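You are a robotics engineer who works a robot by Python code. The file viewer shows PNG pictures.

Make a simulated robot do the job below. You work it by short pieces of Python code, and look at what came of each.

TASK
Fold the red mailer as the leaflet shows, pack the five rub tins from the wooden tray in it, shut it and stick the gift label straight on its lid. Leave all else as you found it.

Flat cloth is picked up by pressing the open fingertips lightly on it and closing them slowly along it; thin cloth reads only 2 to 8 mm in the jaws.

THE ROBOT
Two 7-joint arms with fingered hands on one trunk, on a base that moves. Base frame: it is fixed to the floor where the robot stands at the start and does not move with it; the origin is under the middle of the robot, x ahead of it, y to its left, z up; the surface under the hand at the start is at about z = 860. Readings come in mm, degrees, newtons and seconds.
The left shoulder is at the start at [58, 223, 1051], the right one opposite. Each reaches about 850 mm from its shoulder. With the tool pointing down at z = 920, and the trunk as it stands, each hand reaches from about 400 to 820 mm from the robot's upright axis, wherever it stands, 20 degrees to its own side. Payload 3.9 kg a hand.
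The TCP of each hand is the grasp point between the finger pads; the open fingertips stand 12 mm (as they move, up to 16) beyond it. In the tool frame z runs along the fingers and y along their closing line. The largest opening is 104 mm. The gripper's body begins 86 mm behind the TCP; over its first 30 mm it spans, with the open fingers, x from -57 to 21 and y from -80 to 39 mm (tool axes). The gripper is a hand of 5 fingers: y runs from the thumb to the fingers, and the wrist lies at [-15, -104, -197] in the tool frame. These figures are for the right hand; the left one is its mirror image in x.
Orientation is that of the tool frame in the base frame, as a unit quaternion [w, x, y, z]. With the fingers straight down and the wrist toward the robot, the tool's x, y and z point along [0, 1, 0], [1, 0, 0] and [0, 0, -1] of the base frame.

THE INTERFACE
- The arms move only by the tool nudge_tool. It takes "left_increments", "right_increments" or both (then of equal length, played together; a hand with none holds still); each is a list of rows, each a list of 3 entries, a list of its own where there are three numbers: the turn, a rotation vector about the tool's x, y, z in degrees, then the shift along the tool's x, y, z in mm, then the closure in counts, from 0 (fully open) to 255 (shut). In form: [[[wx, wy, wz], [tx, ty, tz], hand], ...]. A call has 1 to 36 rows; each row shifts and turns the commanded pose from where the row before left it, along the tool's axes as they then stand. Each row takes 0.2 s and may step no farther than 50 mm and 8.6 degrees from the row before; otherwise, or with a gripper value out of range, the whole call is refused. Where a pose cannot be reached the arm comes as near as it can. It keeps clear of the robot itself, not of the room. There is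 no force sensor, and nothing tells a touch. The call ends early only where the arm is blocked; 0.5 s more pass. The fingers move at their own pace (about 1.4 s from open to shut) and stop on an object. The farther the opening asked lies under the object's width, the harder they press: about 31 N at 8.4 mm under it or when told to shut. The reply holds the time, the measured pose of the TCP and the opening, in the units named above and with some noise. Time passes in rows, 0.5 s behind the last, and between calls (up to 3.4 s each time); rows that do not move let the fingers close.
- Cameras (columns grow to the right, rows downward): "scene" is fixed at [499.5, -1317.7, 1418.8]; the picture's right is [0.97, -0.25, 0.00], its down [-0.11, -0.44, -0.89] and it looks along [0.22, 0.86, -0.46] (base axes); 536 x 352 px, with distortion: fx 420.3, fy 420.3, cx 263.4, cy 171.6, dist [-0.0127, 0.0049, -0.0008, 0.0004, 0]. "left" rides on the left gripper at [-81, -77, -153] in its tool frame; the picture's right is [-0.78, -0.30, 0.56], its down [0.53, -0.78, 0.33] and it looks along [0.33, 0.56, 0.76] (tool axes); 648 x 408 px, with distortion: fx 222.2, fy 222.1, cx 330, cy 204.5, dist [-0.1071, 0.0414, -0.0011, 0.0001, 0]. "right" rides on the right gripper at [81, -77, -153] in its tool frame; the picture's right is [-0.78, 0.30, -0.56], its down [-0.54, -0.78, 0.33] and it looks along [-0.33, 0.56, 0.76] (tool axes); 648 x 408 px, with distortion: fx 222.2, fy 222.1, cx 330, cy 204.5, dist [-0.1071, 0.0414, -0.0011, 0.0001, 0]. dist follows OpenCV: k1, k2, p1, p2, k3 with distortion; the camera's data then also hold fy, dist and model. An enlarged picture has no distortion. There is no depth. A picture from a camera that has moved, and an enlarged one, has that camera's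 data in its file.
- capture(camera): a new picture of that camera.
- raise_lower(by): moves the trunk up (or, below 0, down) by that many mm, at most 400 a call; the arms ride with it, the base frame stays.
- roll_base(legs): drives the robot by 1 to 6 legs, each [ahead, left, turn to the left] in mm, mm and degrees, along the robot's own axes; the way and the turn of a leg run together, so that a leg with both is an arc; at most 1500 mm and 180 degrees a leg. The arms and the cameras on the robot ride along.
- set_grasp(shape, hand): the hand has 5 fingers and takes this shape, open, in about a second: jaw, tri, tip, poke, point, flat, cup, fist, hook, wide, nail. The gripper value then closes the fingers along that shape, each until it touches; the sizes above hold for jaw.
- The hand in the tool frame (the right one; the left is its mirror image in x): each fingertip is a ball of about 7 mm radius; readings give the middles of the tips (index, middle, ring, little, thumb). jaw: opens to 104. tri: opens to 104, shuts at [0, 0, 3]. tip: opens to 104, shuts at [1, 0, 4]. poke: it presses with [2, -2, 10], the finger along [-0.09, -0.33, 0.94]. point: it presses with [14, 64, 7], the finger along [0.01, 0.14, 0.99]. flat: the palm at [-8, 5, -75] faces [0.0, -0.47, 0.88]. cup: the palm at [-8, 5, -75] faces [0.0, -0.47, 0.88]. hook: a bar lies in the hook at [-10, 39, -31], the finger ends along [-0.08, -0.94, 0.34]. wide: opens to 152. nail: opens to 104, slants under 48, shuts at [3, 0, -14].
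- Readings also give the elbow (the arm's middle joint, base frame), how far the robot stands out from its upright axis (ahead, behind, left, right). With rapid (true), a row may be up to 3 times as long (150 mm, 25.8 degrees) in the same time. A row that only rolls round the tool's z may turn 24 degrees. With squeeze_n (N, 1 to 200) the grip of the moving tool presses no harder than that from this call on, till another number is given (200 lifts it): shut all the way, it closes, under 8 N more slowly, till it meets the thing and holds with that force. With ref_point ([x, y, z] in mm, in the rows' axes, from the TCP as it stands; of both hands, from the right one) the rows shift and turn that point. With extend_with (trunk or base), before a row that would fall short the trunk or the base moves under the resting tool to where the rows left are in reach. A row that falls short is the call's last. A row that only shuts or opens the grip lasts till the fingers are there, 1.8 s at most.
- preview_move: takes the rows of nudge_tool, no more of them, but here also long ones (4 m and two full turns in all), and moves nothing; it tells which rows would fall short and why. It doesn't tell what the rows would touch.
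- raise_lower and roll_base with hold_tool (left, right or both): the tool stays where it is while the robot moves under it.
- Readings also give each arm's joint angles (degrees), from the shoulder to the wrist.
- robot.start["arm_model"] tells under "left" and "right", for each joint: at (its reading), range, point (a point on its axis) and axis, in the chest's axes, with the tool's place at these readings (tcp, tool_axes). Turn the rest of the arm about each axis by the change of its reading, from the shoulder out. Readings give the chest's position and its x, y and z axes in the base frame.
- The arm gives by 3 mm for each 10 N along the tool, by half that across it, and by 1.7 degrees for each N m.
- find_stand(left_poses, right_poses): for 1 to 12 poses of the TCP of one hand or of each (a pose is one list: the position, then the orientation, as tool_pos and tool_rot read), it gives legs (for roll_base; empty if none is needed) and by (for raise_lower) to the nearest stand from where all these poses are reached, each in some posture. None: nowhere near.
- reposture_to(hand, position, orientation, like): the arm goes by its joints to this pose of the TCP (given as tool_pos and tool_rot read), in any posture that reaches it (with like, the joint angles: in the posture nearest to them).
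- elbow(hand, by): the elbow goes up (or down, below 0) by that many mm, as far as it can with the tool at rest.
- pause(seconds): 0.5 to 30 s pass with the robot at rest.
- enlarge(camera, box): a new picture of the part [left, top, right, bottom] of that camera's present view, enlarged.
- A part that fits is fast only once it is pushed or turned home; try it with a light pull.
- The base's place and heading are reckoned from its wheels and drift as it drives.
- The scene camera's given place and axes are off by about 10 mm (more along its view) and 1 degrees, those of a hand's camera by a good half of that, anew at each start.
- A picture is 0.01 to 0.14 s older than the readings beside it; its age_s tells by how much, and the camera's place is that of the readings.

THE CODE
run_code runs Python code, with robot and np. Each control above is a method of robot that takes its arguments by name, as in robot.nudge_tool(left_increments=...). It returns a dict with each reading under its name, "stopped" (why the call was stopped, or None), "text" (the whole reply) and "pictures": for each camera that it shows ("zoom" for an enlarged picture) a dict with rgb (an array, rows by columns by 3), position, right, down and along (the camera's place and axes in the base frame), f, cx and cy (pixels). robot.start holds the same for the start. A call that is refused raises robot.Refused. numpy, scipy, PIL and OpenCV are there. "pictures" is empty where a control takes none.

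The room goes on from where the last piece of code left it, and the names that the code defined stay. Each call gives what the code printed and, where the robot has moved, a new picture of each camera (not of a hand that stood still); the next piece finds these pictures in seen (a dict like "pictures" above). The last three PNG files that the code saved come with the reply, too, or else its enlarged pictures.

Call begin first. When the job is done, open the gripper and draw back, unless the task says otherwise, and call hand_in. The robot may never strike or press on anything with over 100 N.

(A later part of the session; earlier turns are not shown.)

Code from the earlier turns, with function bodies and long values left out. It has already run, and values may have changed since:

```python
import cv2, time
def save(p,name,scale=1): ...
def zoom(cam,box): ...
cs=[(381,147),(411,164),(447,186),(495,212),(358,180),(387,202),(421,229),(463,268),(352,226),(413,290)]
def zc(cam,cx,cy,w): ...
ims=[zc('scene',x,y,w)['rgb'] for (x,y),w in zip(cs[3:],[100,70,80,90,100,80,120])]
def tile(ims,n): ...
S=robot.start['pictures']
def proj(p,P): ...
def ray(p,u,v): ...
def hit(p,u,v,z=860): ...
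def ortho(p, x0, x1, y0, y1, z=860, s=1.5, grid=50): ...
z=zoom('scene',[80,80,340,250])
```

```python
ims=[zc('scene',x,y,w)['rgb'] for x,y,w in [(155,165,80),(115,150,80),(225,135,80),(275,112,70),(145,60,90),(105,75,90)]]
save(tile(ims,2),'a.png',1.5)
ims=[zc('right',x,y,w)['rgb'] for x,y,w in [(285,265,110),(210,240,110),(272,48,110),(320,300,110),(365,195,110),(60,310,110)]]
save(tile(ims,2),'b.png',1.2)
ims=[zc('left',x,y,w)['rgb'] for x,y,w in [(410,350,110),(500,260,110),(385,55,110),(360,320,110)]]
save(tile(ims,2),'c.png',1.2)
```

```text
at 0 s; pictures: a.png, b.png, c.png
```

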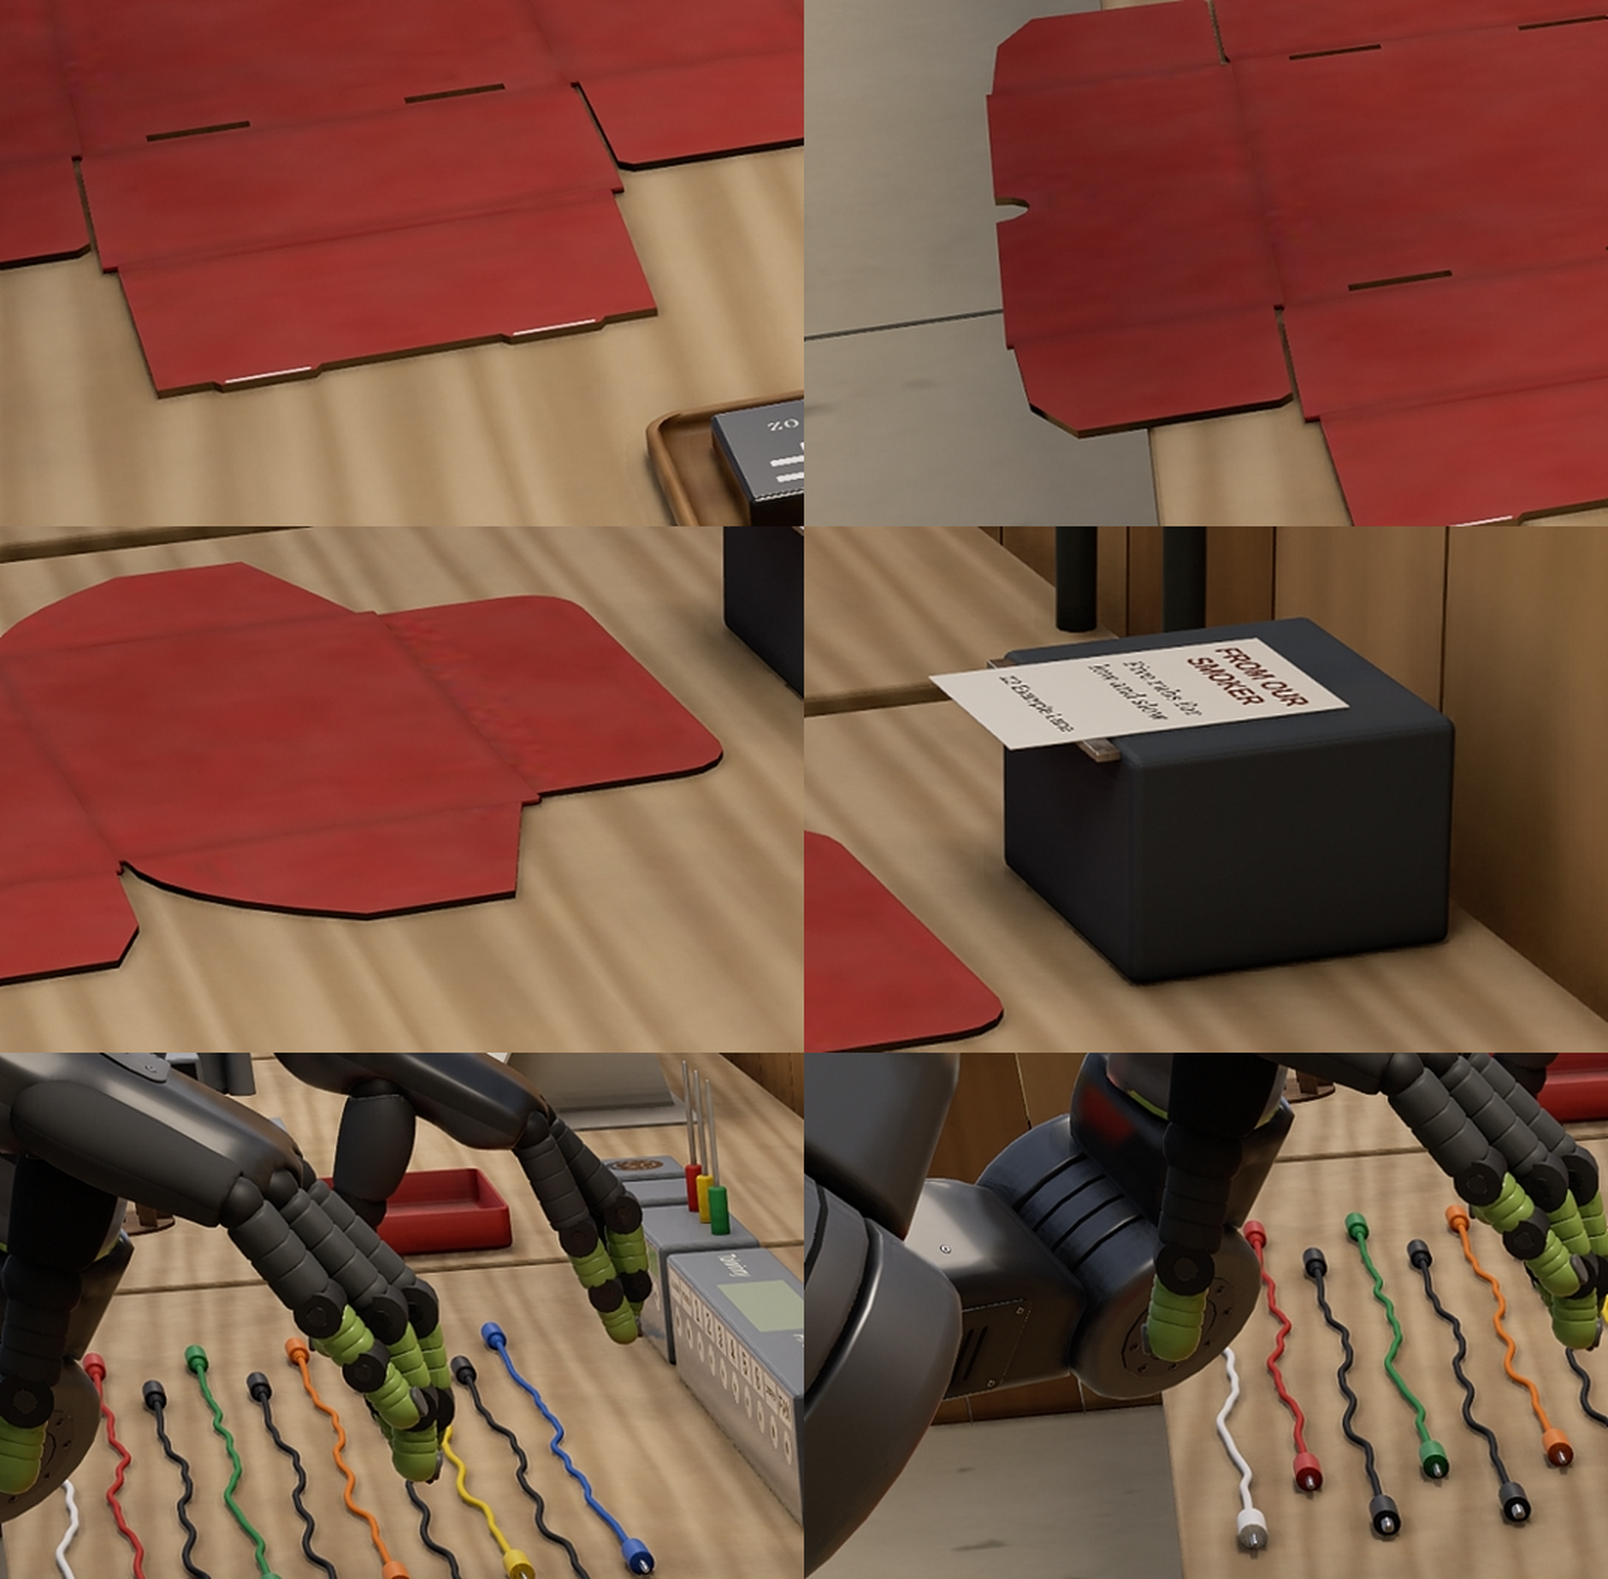

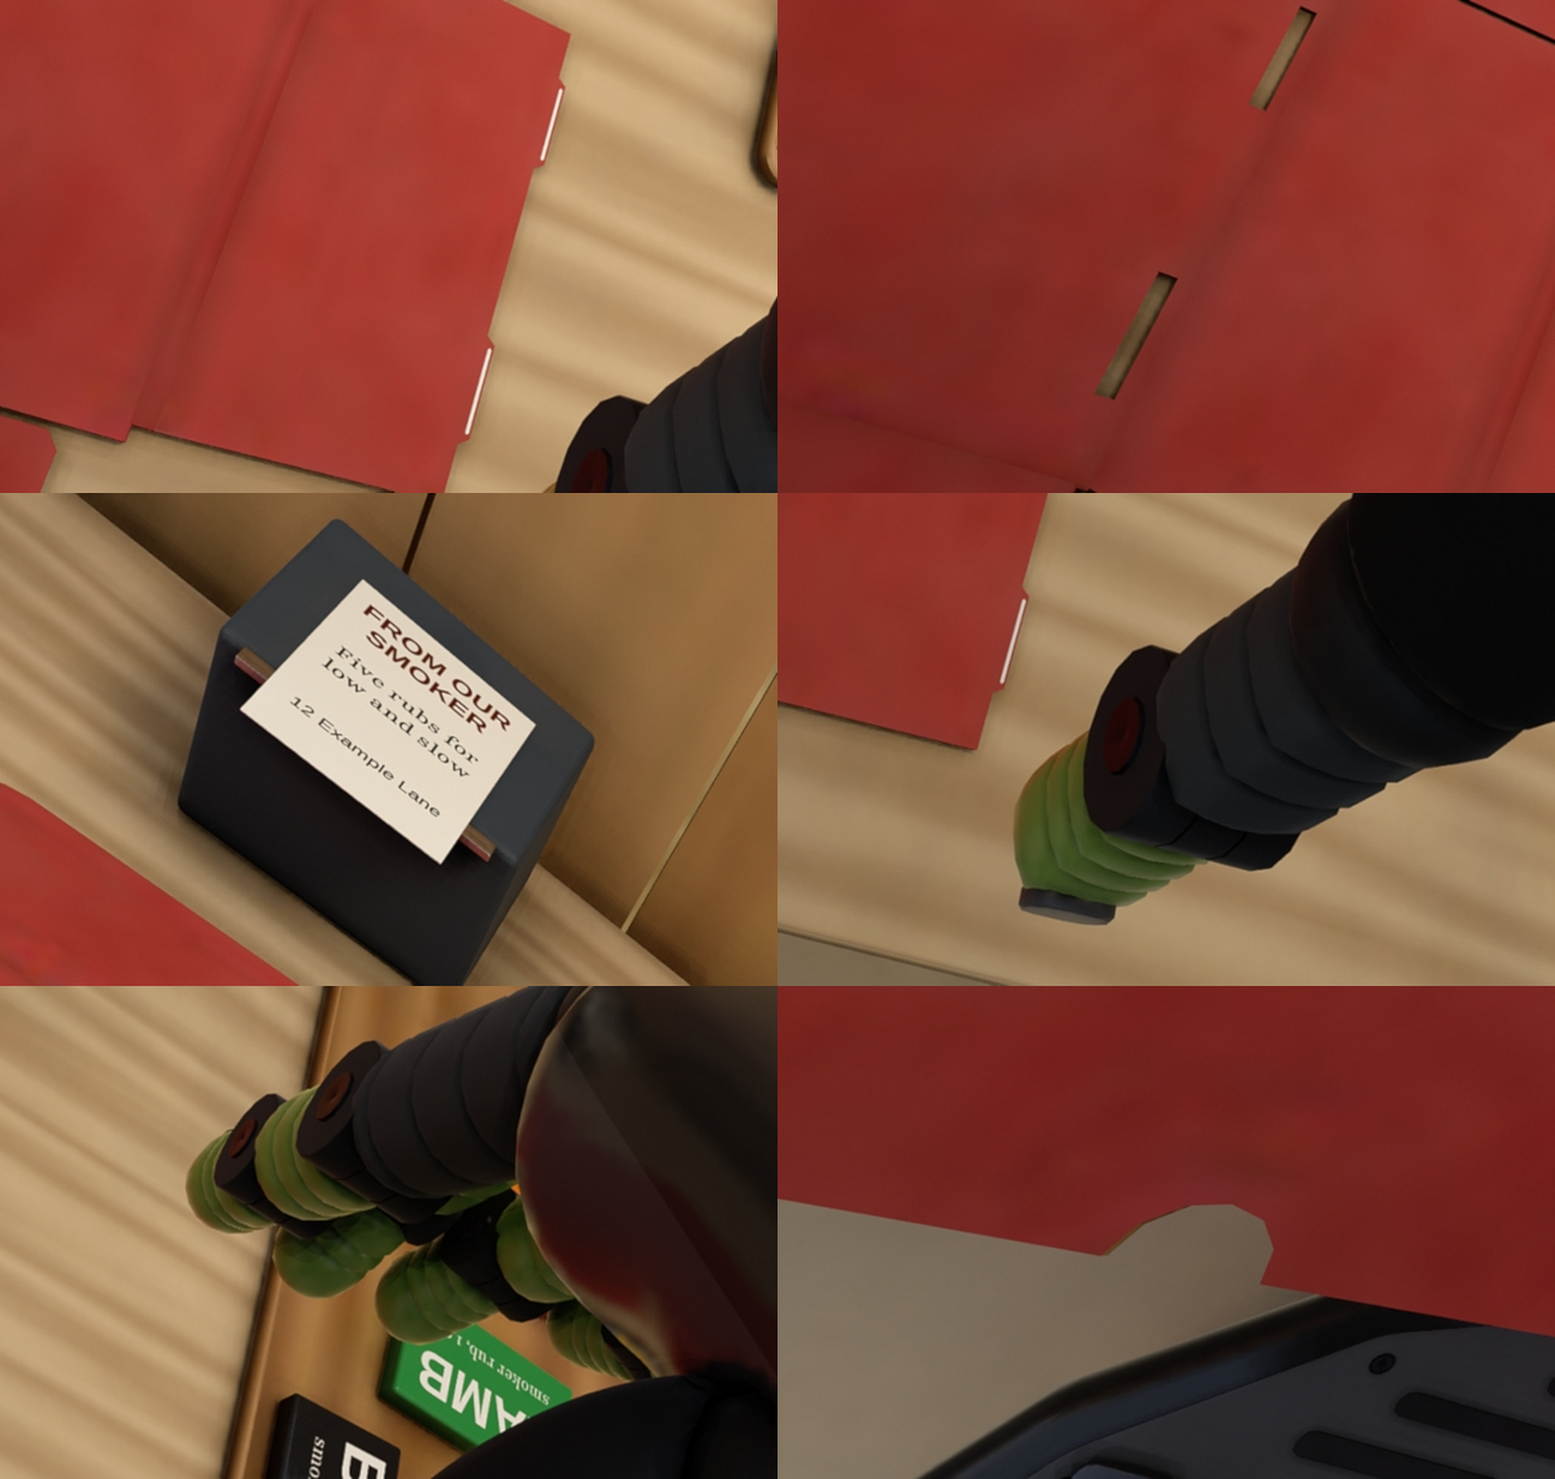

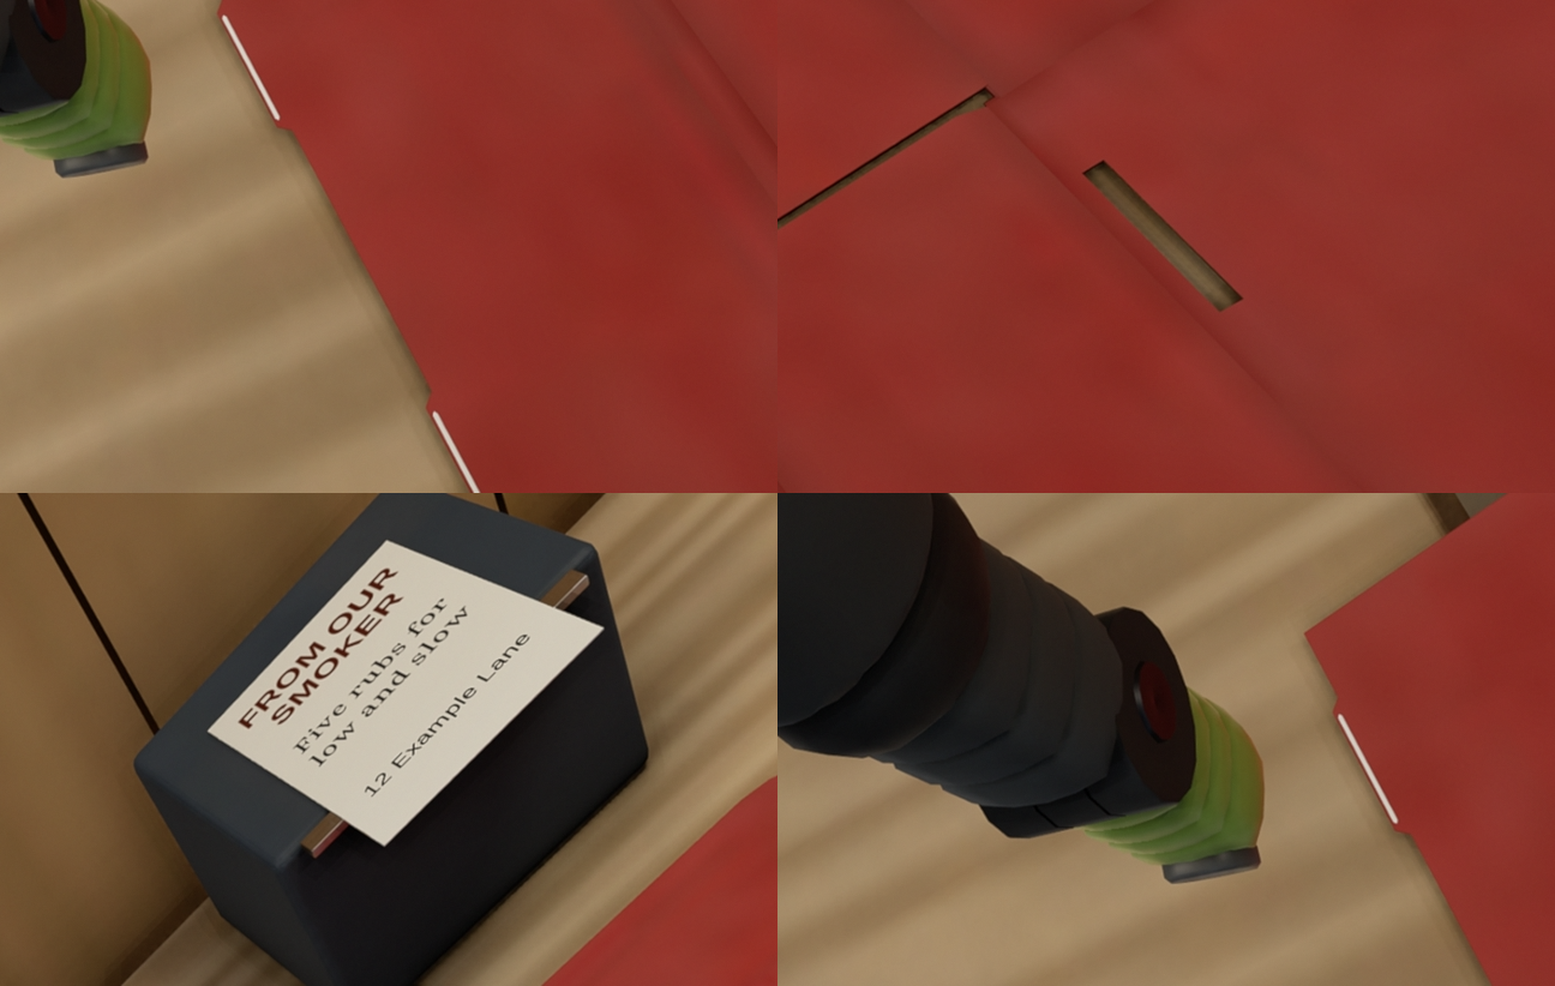

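```python
lib = r'''
import numpy as np, cv2, pickle
from scipy.spatial.transform import Rotation as Rot, Slerp
from scipy.optimize import least_squares
np.set_printoptions(precision=2,suppress=True,linewidth=160)
def q2R(q): return Rot.from_quat([q[1],q[2],q[3],q[0]]).as_matrix()
def R2q(R):
    x,y,z,w=Rot.from_matrix(R).as_quat(); return [float(w),float(x),float(y),float(z)]
def Rx(a): return Rot.from_euler('x',a,degrees=True).as_matrix()
def Ry(a): return Rot.from_euler('y',a,degrees=True).as_matrix()
def Rz(a): return Rot.from_euler('z',a,degrees=True).as_matrix()
def Rv(ax,a):
    ax=np.array(ax,float); return Rot.from_rotvec(ax/np.linalg.norm(ax)*np.radians(a)).as_matrix()
def ang(Ra,Rb): return np.degrees(Rot.from_matrix(Ra.T@Rb).magnitude())
A=lambda *a: np.array(a if len(a)>1 else a[0],float)
DOWN=np.array([[0,1,0],[1,0,0],[0,0,-1.]]).T
AM=robot.start['arm_model']
def fk(h,q,chest=None,pts=False):
    m=AM[h]; R=np.eye(3); t=np.zeros(3); P=[]
    for i in range(7):
        p=np.array(m['point'][i]); a=np.array(m['axis'][i])
        P.append(R@p+t)
        Ri=cv2.Rodrigues(a/np.linalg.norm(a)*np.radians(q[i]-m['at'][i]))[0]
        t=R@(p-Ri@p)+t; R=R@Ri
    pos=R@np.array(m['tcp'])+t; Rt=R@np.array(m['tool_axes']).T
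    if chest is None: chest=CH()
    cp,cR=chest
    if pts: return cp+cR@pos,cR@Rt,np.array([cp+cR@p for p in P])
    return cp+cR@pos,cR@Rt
def CH(): return np.array(LAST['chest position'],float),np.array(LAST['chest axes'],float).T
def meas(h): return np.array(LAST[h+'_tool_pos'],float),q2R(LAST[h+'_tool_rot'])
def tips(h):
    p,R=meas(h); return p+np.array(LAST[h+'_fingertips'])@R.T
def upd(r):
    global LAST
    for k,v in r.items():
        if k not in('pictures',): LAST[k]=v
    return r
def sync(h=None):
    for k in ([h] if h else ['left','right']): CMD[k]=meas(k)
def st():
    for h in ('left','right'):
        p,R=meas(h); cp,cR=CMD[h]
        print(h,'pos',p,'err',p-cp,'aerr %.1f'%ang(R,cR),'w',LAST[h+'_gripper_width'],LAST[h+'_shape'],'q',np.round(LAST[h+'_joint angles']).astype(int).tolist())
def interp(a,b,step=25,astep=6,n=None):
    (p0,R0),(p1,R1)=a,b
    p0=np.array(p0,float);p1=np.array(p1,float)
    rv=Rot.from_matrix(R0.T@R1).as_rotvec()
    if n is None: n=int(max(1,np.ceil(np.linalg.norm(p1-p0)/step-1e-6),np.ceil(np.degrees(np.linalg.norm(rv))/astep-1e-6)))
    return [(p0+(p1-p0)*k/n,R0@Rot.from_rotvec(rv*k/n).as_matrix()) for k in range(1,n+1)]
def dens(h,way,step=25,astep=6,start=None):
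    cur=start if start is not None else CMD[h]; out=[]
    for w in way:
        out+=interp(cur,w[:2],step,astep); cur=w[:2]
    return out
def mkrows(start,poses,g):
    rows=[];p,R=start
    for i,(p1,R1) in enumerate(poses):
        rv=np.degrees(Rot.from_matrix(R.T@R1).as_rotvec()); t=R.T@(np.array(p1)-p)
        rows.append([[float(x) for x in rv],[float(x) for x in t],int(g[i] if hasattr(g,'__len__') else g)])
        p,R=np.array(p1,float),R1
    return rows
class Stop(Exception): pass
def play(L=None,R=None,gl=None,gr=None,tol=12,**kw):
    # L,R: dense pose lists
    n=max(len(L or []),len(R or []))
    D={}
    for h,P,g in (('left',L,gl),('right',R,gr)):
        if P:
            P=list(P)+[P[-1]]*(n-len(P))
            if g is None: g=GR[h]
            g=list(g)+[g[-1]]*(n-len(g)) if hasattr(g,'__len__') else [g]*n
            D[h]=(P,g)
    for i in range(0,n,36):
        a={h+'_increments':mkrows(CMD[h],P[i:i+36],g[i:i+36]) for h,(P,g) in D.items()}
        r=upd(robot.nudge_tool(**a,**kw))
        for h,(P,g) in D.items():
            CMD[h]=(np.array(P[i:i+36][-1][0],float),P[i:i+36][-1][1]); GR[h]=int(g[i:i+36][-1])
        bad=[h for h in D if np.linalg.norm(meas(h)[0]-CMD[h][0])>tol]
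        if r['stopped'] or bad:
            print('STOPPED',r['stopped'],bad); print(r['text'][:600]); st()
            for h in D: sync(h)
            raise Stop()
    return r
def go(h,*way,step=25,astep=6,g=None,**kw):
    P=dens(h,way,step,astep)
    return play(L=P,gl=g,**kw) if h=='left' else play(R=P,gr=g,**kw)
def go2(wl,wr,step=25,astep=6,**kw):
    return play(L=dens('left',wl,step,astep),R=dens('right',wr,step,astep),**kw)
def grip(h,g,**kw):
    return play(L=[CMD[h]],gl=g,**kw) if h=='left' else play(R=[CMD[h]],gr=g,**kw)
def rel(h,d,**kw):
    return go(h,(CMD[h][0]+np.array(d,float),CMD[h][1]),**kw)
def shape(h,s):
    r=upd(robot.set_grasp(shape=s,hand=h)); GR[h]=0; return r
def cap(c):
    r=robot.capture(camera=c); upd(r); return r['pictures'][c]
'''
open('lib.py','w').write(lib); exec(lib)
LAST={}; CMD={}; GR={'left':0,'right':0}
upd(robot.start); sync()
for h in ('left','right'): print(fk(h,LAST[h+'_joint angles'])[0],meas(h)[0])
r=upd(robot.raise_lower(by=120)); print(r['text']); sync()
for h in ('left','right'): print(fk(h,LAST[h+'_joint angles'])[0],meas(h)[0])
```

```text
[ 506.68  315.74 1070.44] [ 508.9  317.1 1070.4]
[ 421.78 -107.1  1127.82] [ 423.1 -105.8 1127.5]
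time_s: 2.0
left_tool_pos: [508.6, 316.5, 1188.4]
left_tool_rot: [-0.002, 0.708, 0.706, -0.004]
left_gripper_width: 103.6
left_shape: jaw
left_fingertips: [[-6.1, 58.8, 2.9], [11.3, 58.9, 4.0], [28.1, 60.4, 0.1], [43.1, 56.9, -19.7], [0.0, -58.9, 2.5]]
left_joint angles: [79.8, 43.3, -27.1, 96.5, 56.4, -113.9, 26.6]
left_elbow: [264.6, 440.1, 1142.9]
right_tool_pos: [425.0, -105.5, 1245.9]
right_tool_rot: [-0.002, 0.707, 0.707, -0.003]
right_gripper_width: 103.6
right_shape: jaw
right_fingertips: [[6.4, 57.5, 3.1], [-11.1, 58.8, 4.7], [-28.4, 59.0, -0.7], [-43.1, 57.2, -19.3], [-0.1, -59.0, 2.0]]
right_joint angles: [109.3, 29.8, -58.1, 105.5, 78.3, -115.0, 68.3]
right_elbow: [298.0, -366.7, 1272.6]
trunk travel left (down, up): [-295.0, 96.0]
robot x, y, heading: [0.3, 3.4, -0.1]
stands out: [585.0, 371.0, 521.0, 444.0]
chest position: [-17.2, 1.4, 1178.4]
chest axes: [[0.9993, 0.0, -0.0382], [0.0, 1.0, -0.0008], [0.0382, 0.0008, 0.9993]]
[ 507.07  315.9  1190.62] [ 508.6  316.5 1188.4]
[ 422.91 -106.42 1247.28] [ 425.  -105.5 1245.9]
at 2 s; pictures: scene, right, left
```

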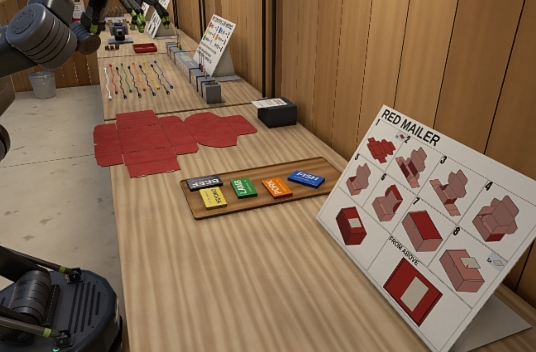

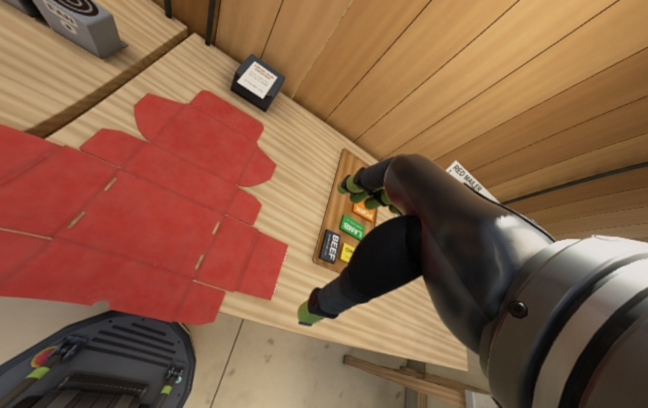

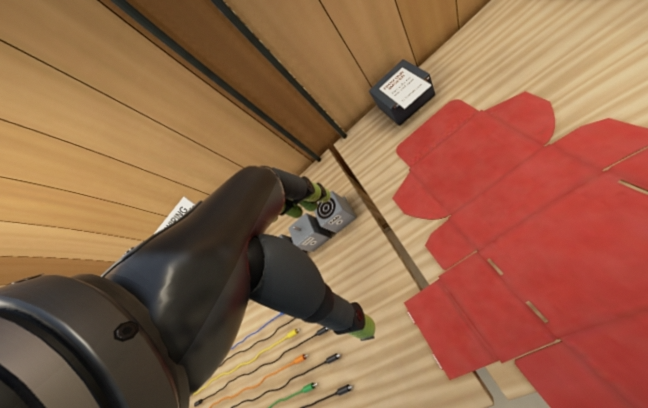

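```python
r=upd(robot.roll_base(legs=[[-90,15,0],[0,0,6.9]])); print(r['text']); sync()
HD=6.8
RB=Rz(HD)
go('right',(A(520,-150,1050),RB@DOWN))
st()
```

```text
time_s: 4.3
left_tool_pos: [377.3, 389.5, 1189.7]
left_tool_rot: [0.001, 0.665, 0.746, -0.002]
left_gripper_width: 103.6
left_shape: jaw
left_fingertips: [[-6.1, 58.8, 2.9], [11.3, 58.9, 4.0], [28.1, 60.4, 0.1], [43.1, 56.9, -19.7], [0.0, -58.9, 2.5]]
left_joint angles: [79.8, 43.4, -27.1, 96.6, 56.5, -114.0, 26.7]
left_elbow: [118.3, 483.0, 1141.9]
right_tool_pos: [342.1, -40.0, 1247.0]
right_tool_rot: [-0.001, 0.665, 0.747, -0.001]
right_gripper_width: 103.9
right_shape: jaw
right_fingertips: [[6.4, 57.5, 3.1], [-11.1, 58.8, 4.7], [-28.4, 59.0, -0.7], [-43.1, 57.2, -19.3], [-0.1, -59.0, 2.0]]
right_joint angles: [109.4, 29.8, -58.0, 105.6, 78.4, -115.1, 68.4]
right_elbow: [250.0, -317.4, 1275.5]
trunk travel left (down, up): [-293.0, 98.0]
robot x, y, heading: [-89.3, 12.7, 6.7]
stands out: [583.0, 371.0, 522.0, 444.0]
chest position: [-108.6, 14.3, 1178.2]
chest axes: [[0.9926, 0.1159, -0.0372], [-0.116, 0.9932, -0.001], [0.0369, 0.0053, 0.9993]]
left pos [ 377.4  387.1 1190.6] err [ 0.1 -2.4  0.9] aerr 0.2 w 103.6 jaw q [80, 43, -27, 96, 56, -114, 27]
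right pos [ 518.4 -151.2 1051. ] err [-1.6 -1.2  1. ] aerr 0.2 w 103.9 jaw q [92, 46, -76, 92, 64, -77, 45]
at 8 s; pictures: scene, right, left
```

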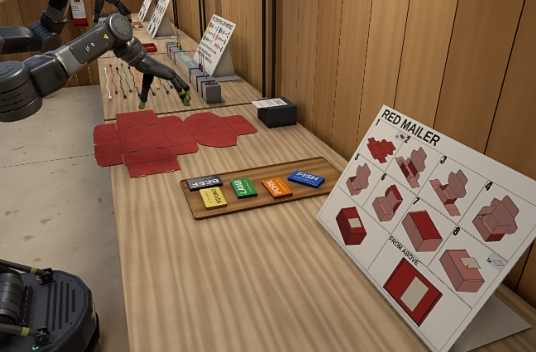

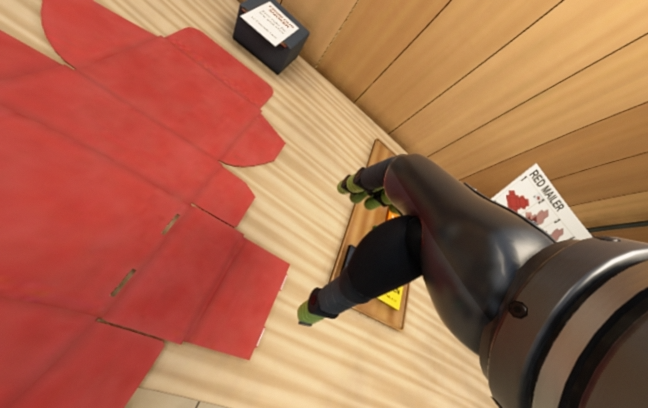

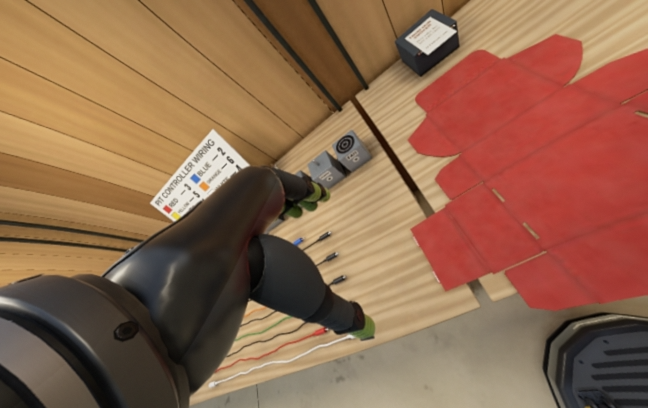

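```python
def zp(cam,P,w,ref=None):
    p=ref if ref is not None else (S['scene'] if cam=='scene' else cap(cam))
    u,v=proj(p,P); return zc(cam,u,v,w)
go('right',(A(540,-230,1030),Rz(-5)@Rx(-20)@DOWN))
ims=[];TIPS={}
def lab(im,t):
    im=im.copy(); cv2.putText(im,t,(5,20),0,0.7,(255,255,0),2); return im
for s,gs in [('jaw',[0,255]),('nail',[0,140,200,255]),('poke',[0]),('point',[0]),('flat',[0]),('hook',[0,255]),('wide',[0]),('tip',[255]),('fist',[0]),('cup',[0])]:
    shape('right',s)
    for g in gs:
        if g: grip('right',g)
        TIPS[s,g]=np.array(LAST['right_fingertips'])
        print(s,g,LAST['right_gripper_width'],LAST['right_fingertips'])
        p,R=meas('right')
        ims.append(lab(zp('scene',p+R@A(0,10,-60),110)['rgb'],f'{s} {g}'))
shape('right','jaw')
save(tile(ims[:6],3),'a.png');save(tile(ims[6:],3),'b.png')
st()
```

```text
jaw 0 103.9 [[6.4, 57.5, 3.1], [-11.1, 58.8, 4.7], [-28.4, 59.0, -0.7], [-43.1, 57.2, -19.3], [-0.1, -59.0, 2.0]]
jaw 255 0.0 [[5.7, 2.5, 3.3], [-10.5, 2.0, 2.8], [-27.0, 4.3, -0.1], [-42.5, 6.0, -11.8], [-0.4, -6.0, 2.2]]
nail 0 94.6 [[1.7, 51.7, 4.1], [-9.0, -3.7, -46.5], [-24.2, -9.5, -51.2], [-35.9, -10.1, -57.7], [-0.3, -55.5, 3.0]]
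nail 140 47.6 [[0.9, 31.1, -12.3], [-9.0, -4.5, -46.1], [-25.7, -6.2, -54.4], [-36.9, -8.2, -60.9], [1.0, -31.2, -15.3]]
nail 200 23.2 [[2.7, 18.8, -14.3], [-9.0, -4.5, -46.1], [-25.7, -6.2, -54.4], [-36.7, -7.9, -62.4], [1.4, -19.1, -15.4]]
nail 255 0.0 [[4.3, 3.0, -14.3], [-8.7, -3.9, -48.1], [-25.2, -7.4, -56.6], [-36.2, -8.1, -63.4], [2.6, -6.9, -15.1]]
poke 0 0.0 [[1.7, 3.4, 3.8], [-10.0, -2.7, -43.1], [-25.1, -7.4, -53.2], [-38.3, -8.2, -55.8], [12.1, 0.0, -39.8]]
point 0 0.0 [[14.0, 67.6, -1.2], [-9.5, -6.5, -54.9], [-24.9, -11.1, -56.9], [-38.3, -10.6, -62.5], [19.4, 34.2, -27.7]]
flat 0 0.0 [[12.4, 94.3, -21.4], [-11.7, 103.0, -16.1], [-34.8, 87.9, -15.1], [-55.7, 65.6, -28.1], [41.9, 55.8, -48.1]]
hook 0 40.3 [[8.0, 35.9, -14.2], [-10.0, 40.4, -6.8], [-28.3, 34.4, -15.5], [-47.7, 27.3, -26.9], [48.1, 49.4, -41.1]]
hook 255 0.5 [[8.1, 2.3, -58.2], [-9.8, 3.5, -56.2], [-26.9, 0.0, -58.6], [-44.5, -2.3, -61.5], [39.5, 52.1, -43.2]]
wide 0 125.8 [[6.2, 78.9, -12.6], [-10.6, 77.1, -9.7], [-27.9, 78.6, -13.6], [-45.7, 67.5, -27.7], [7.3, -76.5, -8.2]]
tip 255 0.1 [[6.6, -17.3, -6.3], [-8.8, -2.1, -51.6], [-25.6, -6.7, -60.2], [-35.9, -7.8, -65.9], [-6.1, 9.8, -5.3]]
fist 0 0.1 [[5.9, -4.7, -56.6], [-9.7, -7.4, -52.3], [-25.7, -9.6, -59.1], [-37.0, -10.0, -62.0], [19.8, 20.4, -18.8]]
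cup 0 46.3 [[19.5, 95.1, -23.1], [-9.6, 107.8, -20.2], [-37.0, 92.3, -18.4], [-64.6, 68.5, -31.4], [54.4, 39.3, -33.9]]
left pos [ 377.4  387.  1190.6] err [ 0.1 -2.5  0.9] aerr 0.3 w 103.6 jaw q [80, 43, -27, 96, 56, -114, 27]
right pos [ 538.3 -231.3 1031. ] err [-1.7 -1.3  1. ] aerr 0.5 w 99.5 jaw q [95, 44, -86, 87, 51, -88, 46]
at 38 s; pictures: scene, right, a.png, b.png
```

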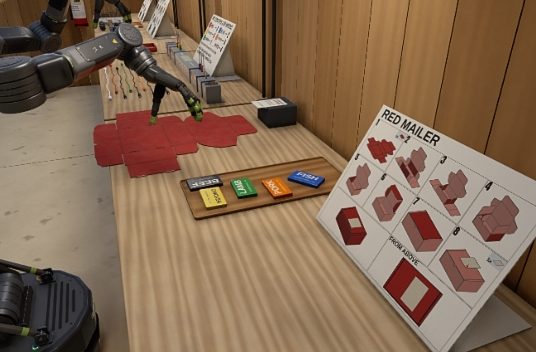

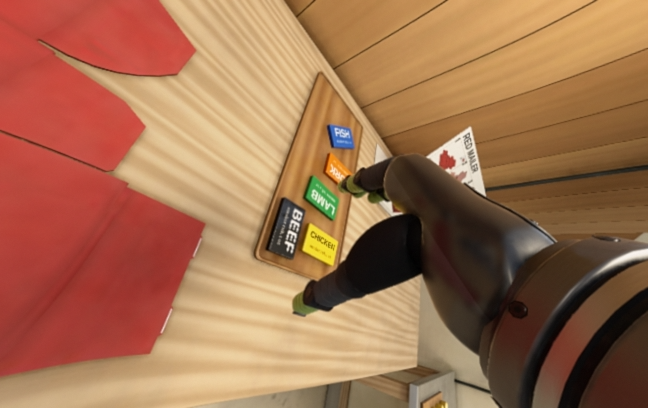

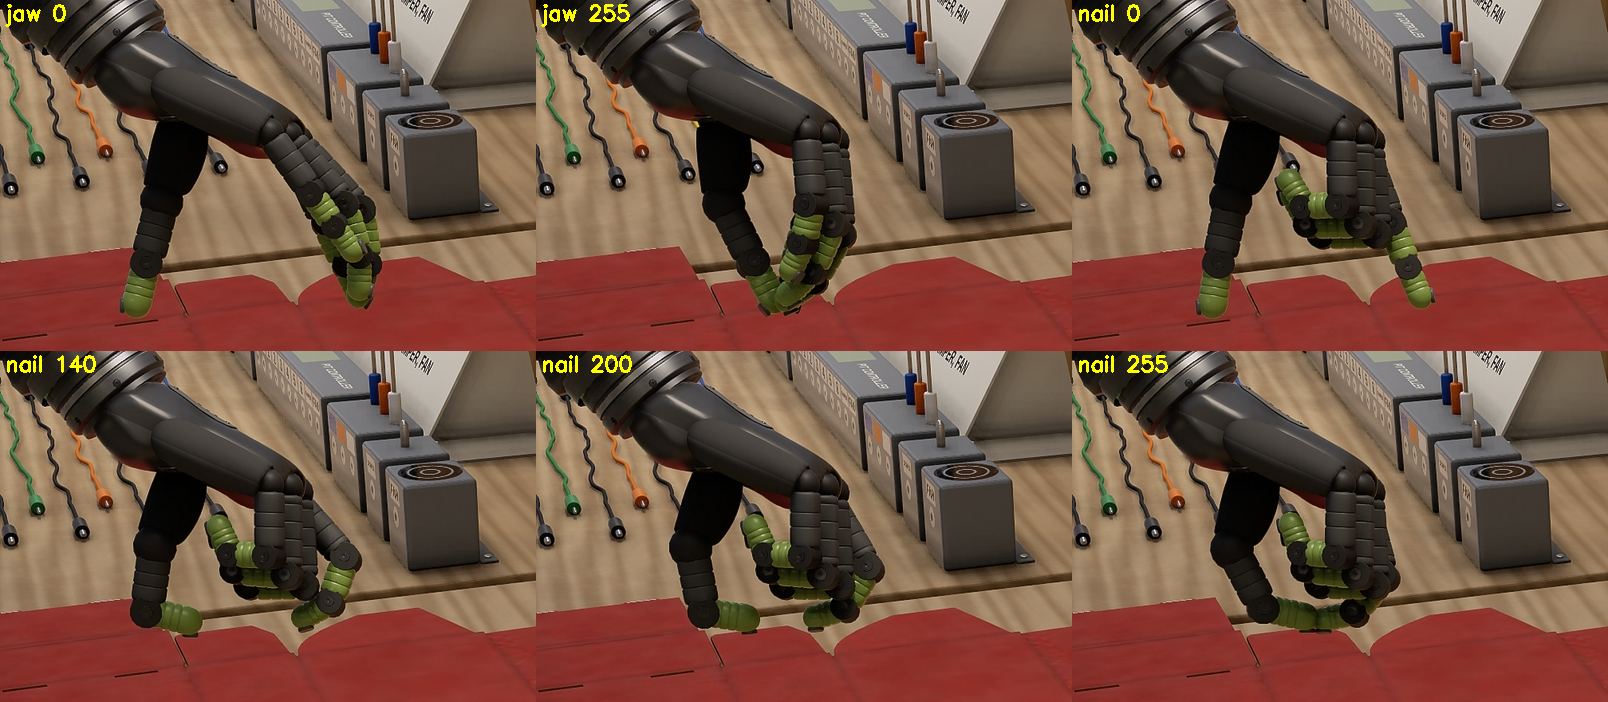

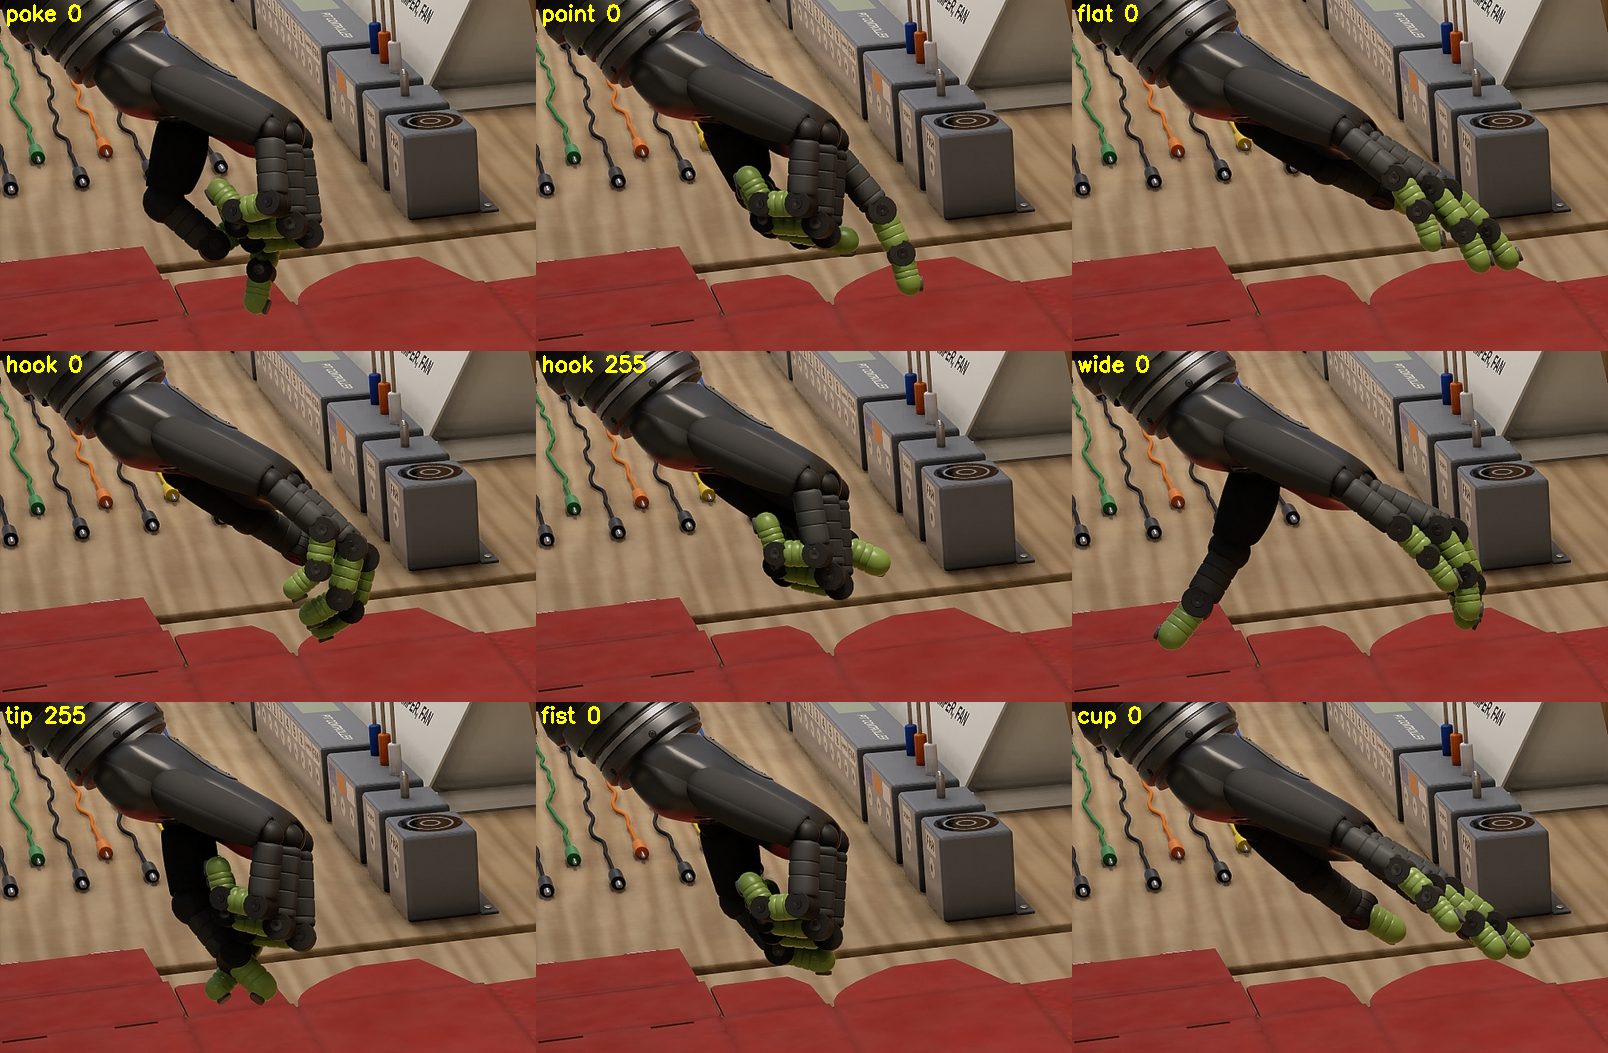

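```python
sync()
CAL=[]
def snap(h):
    p=cap(h); p=dict(p); p['tool']=meas(h); p['cam']=h; return p
for P,R in [((480,-140,1030),Rz(7)@DOWN),((560,-60,1050),Rz(30)@DOWN),((440,-40,1060),Rz(45)@Ry(-15)@DOWN),((600,-100,1100),Rz(0)@Ry(15)@DOWN),((500,30,1080),Rz(10)@Rx(15)@DOWN),((420,-120,1000),Rz(-15)@Rx(10)@Ry(-10)@DOWN)]:
    go('right',(A(P),R)); CAL.append(snap('right')); print(meas('right')[0]-CMD['right'][0],ang(meas('right')[1],R))
go('right',(A(450,-260,1080),Rz(7)@DOWN))
for P,R in [((470,300,1030),Rz(7)@DOWN),((540,240,1050),Rz(-20)@DOWN),((420,200,1060),Rz(-35)@Ry(-15)@DOWN),((570,300,1100),Rz(14)@Ry(15)@DOWN),((480,150,1080),Rz(0)@Rx(-15)@DOWN),((400,280,1000),Rz(28)@Rx(-10)@Ry(-10)@DOWN)]:
    go('left',(A(P),R)); CAL.append(snap('left')); print(meas('left')[0]-CMD['left'][0],ang(meas('left')[1],R))
go('left',(A(420,360,1080),Rz(7)@DOWN))
save(tile([c['rgb'] for c in CAL],3),'a.png',0.8)
st()
```

```text
[ 0.  -0.6  0.8] 0.46743941193755184
[ 0.4 -1.2  1.3] 0.5352315696478702
[-0.8 -0.7  1.6] 0.4395472187437487
[1.  1.2 2.5] 0.23209335350193708
[ 0.4 -1.1  1.8] 0.34669805989400143
[-0.2 -1.5 -0.4] 0.8002215639446917
[ 1.5 -1.  -1.1] 0.2625050577068337
[-0.7  0.4  0.7] 0.4185469831714722
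[ 0.9  1.4 -0.4] 0.34333076454986455
[0.  0.5 2.8] 0.14341132453525768
[-1.1  0.4  1.1] 0.49940589072380137
[-1.   1.5  0.7] 0.3916910222139397
left pos [ 418.4  359.6 1081.9] err [-1.6 -0.4  1.9] aerr 0.3 w 103.6 jaw q [70, 46, -39, 100, 54, -96, 34]
right pos [ 450.8 -261.3 1081. ] err [ 0.8 -1.3  1. ] aerr 0.5 w 97.9 jaw q [96, 68, -77, 106, 74, -76, 38]
at 68 s; pictures: scene, right, left, a.png
```

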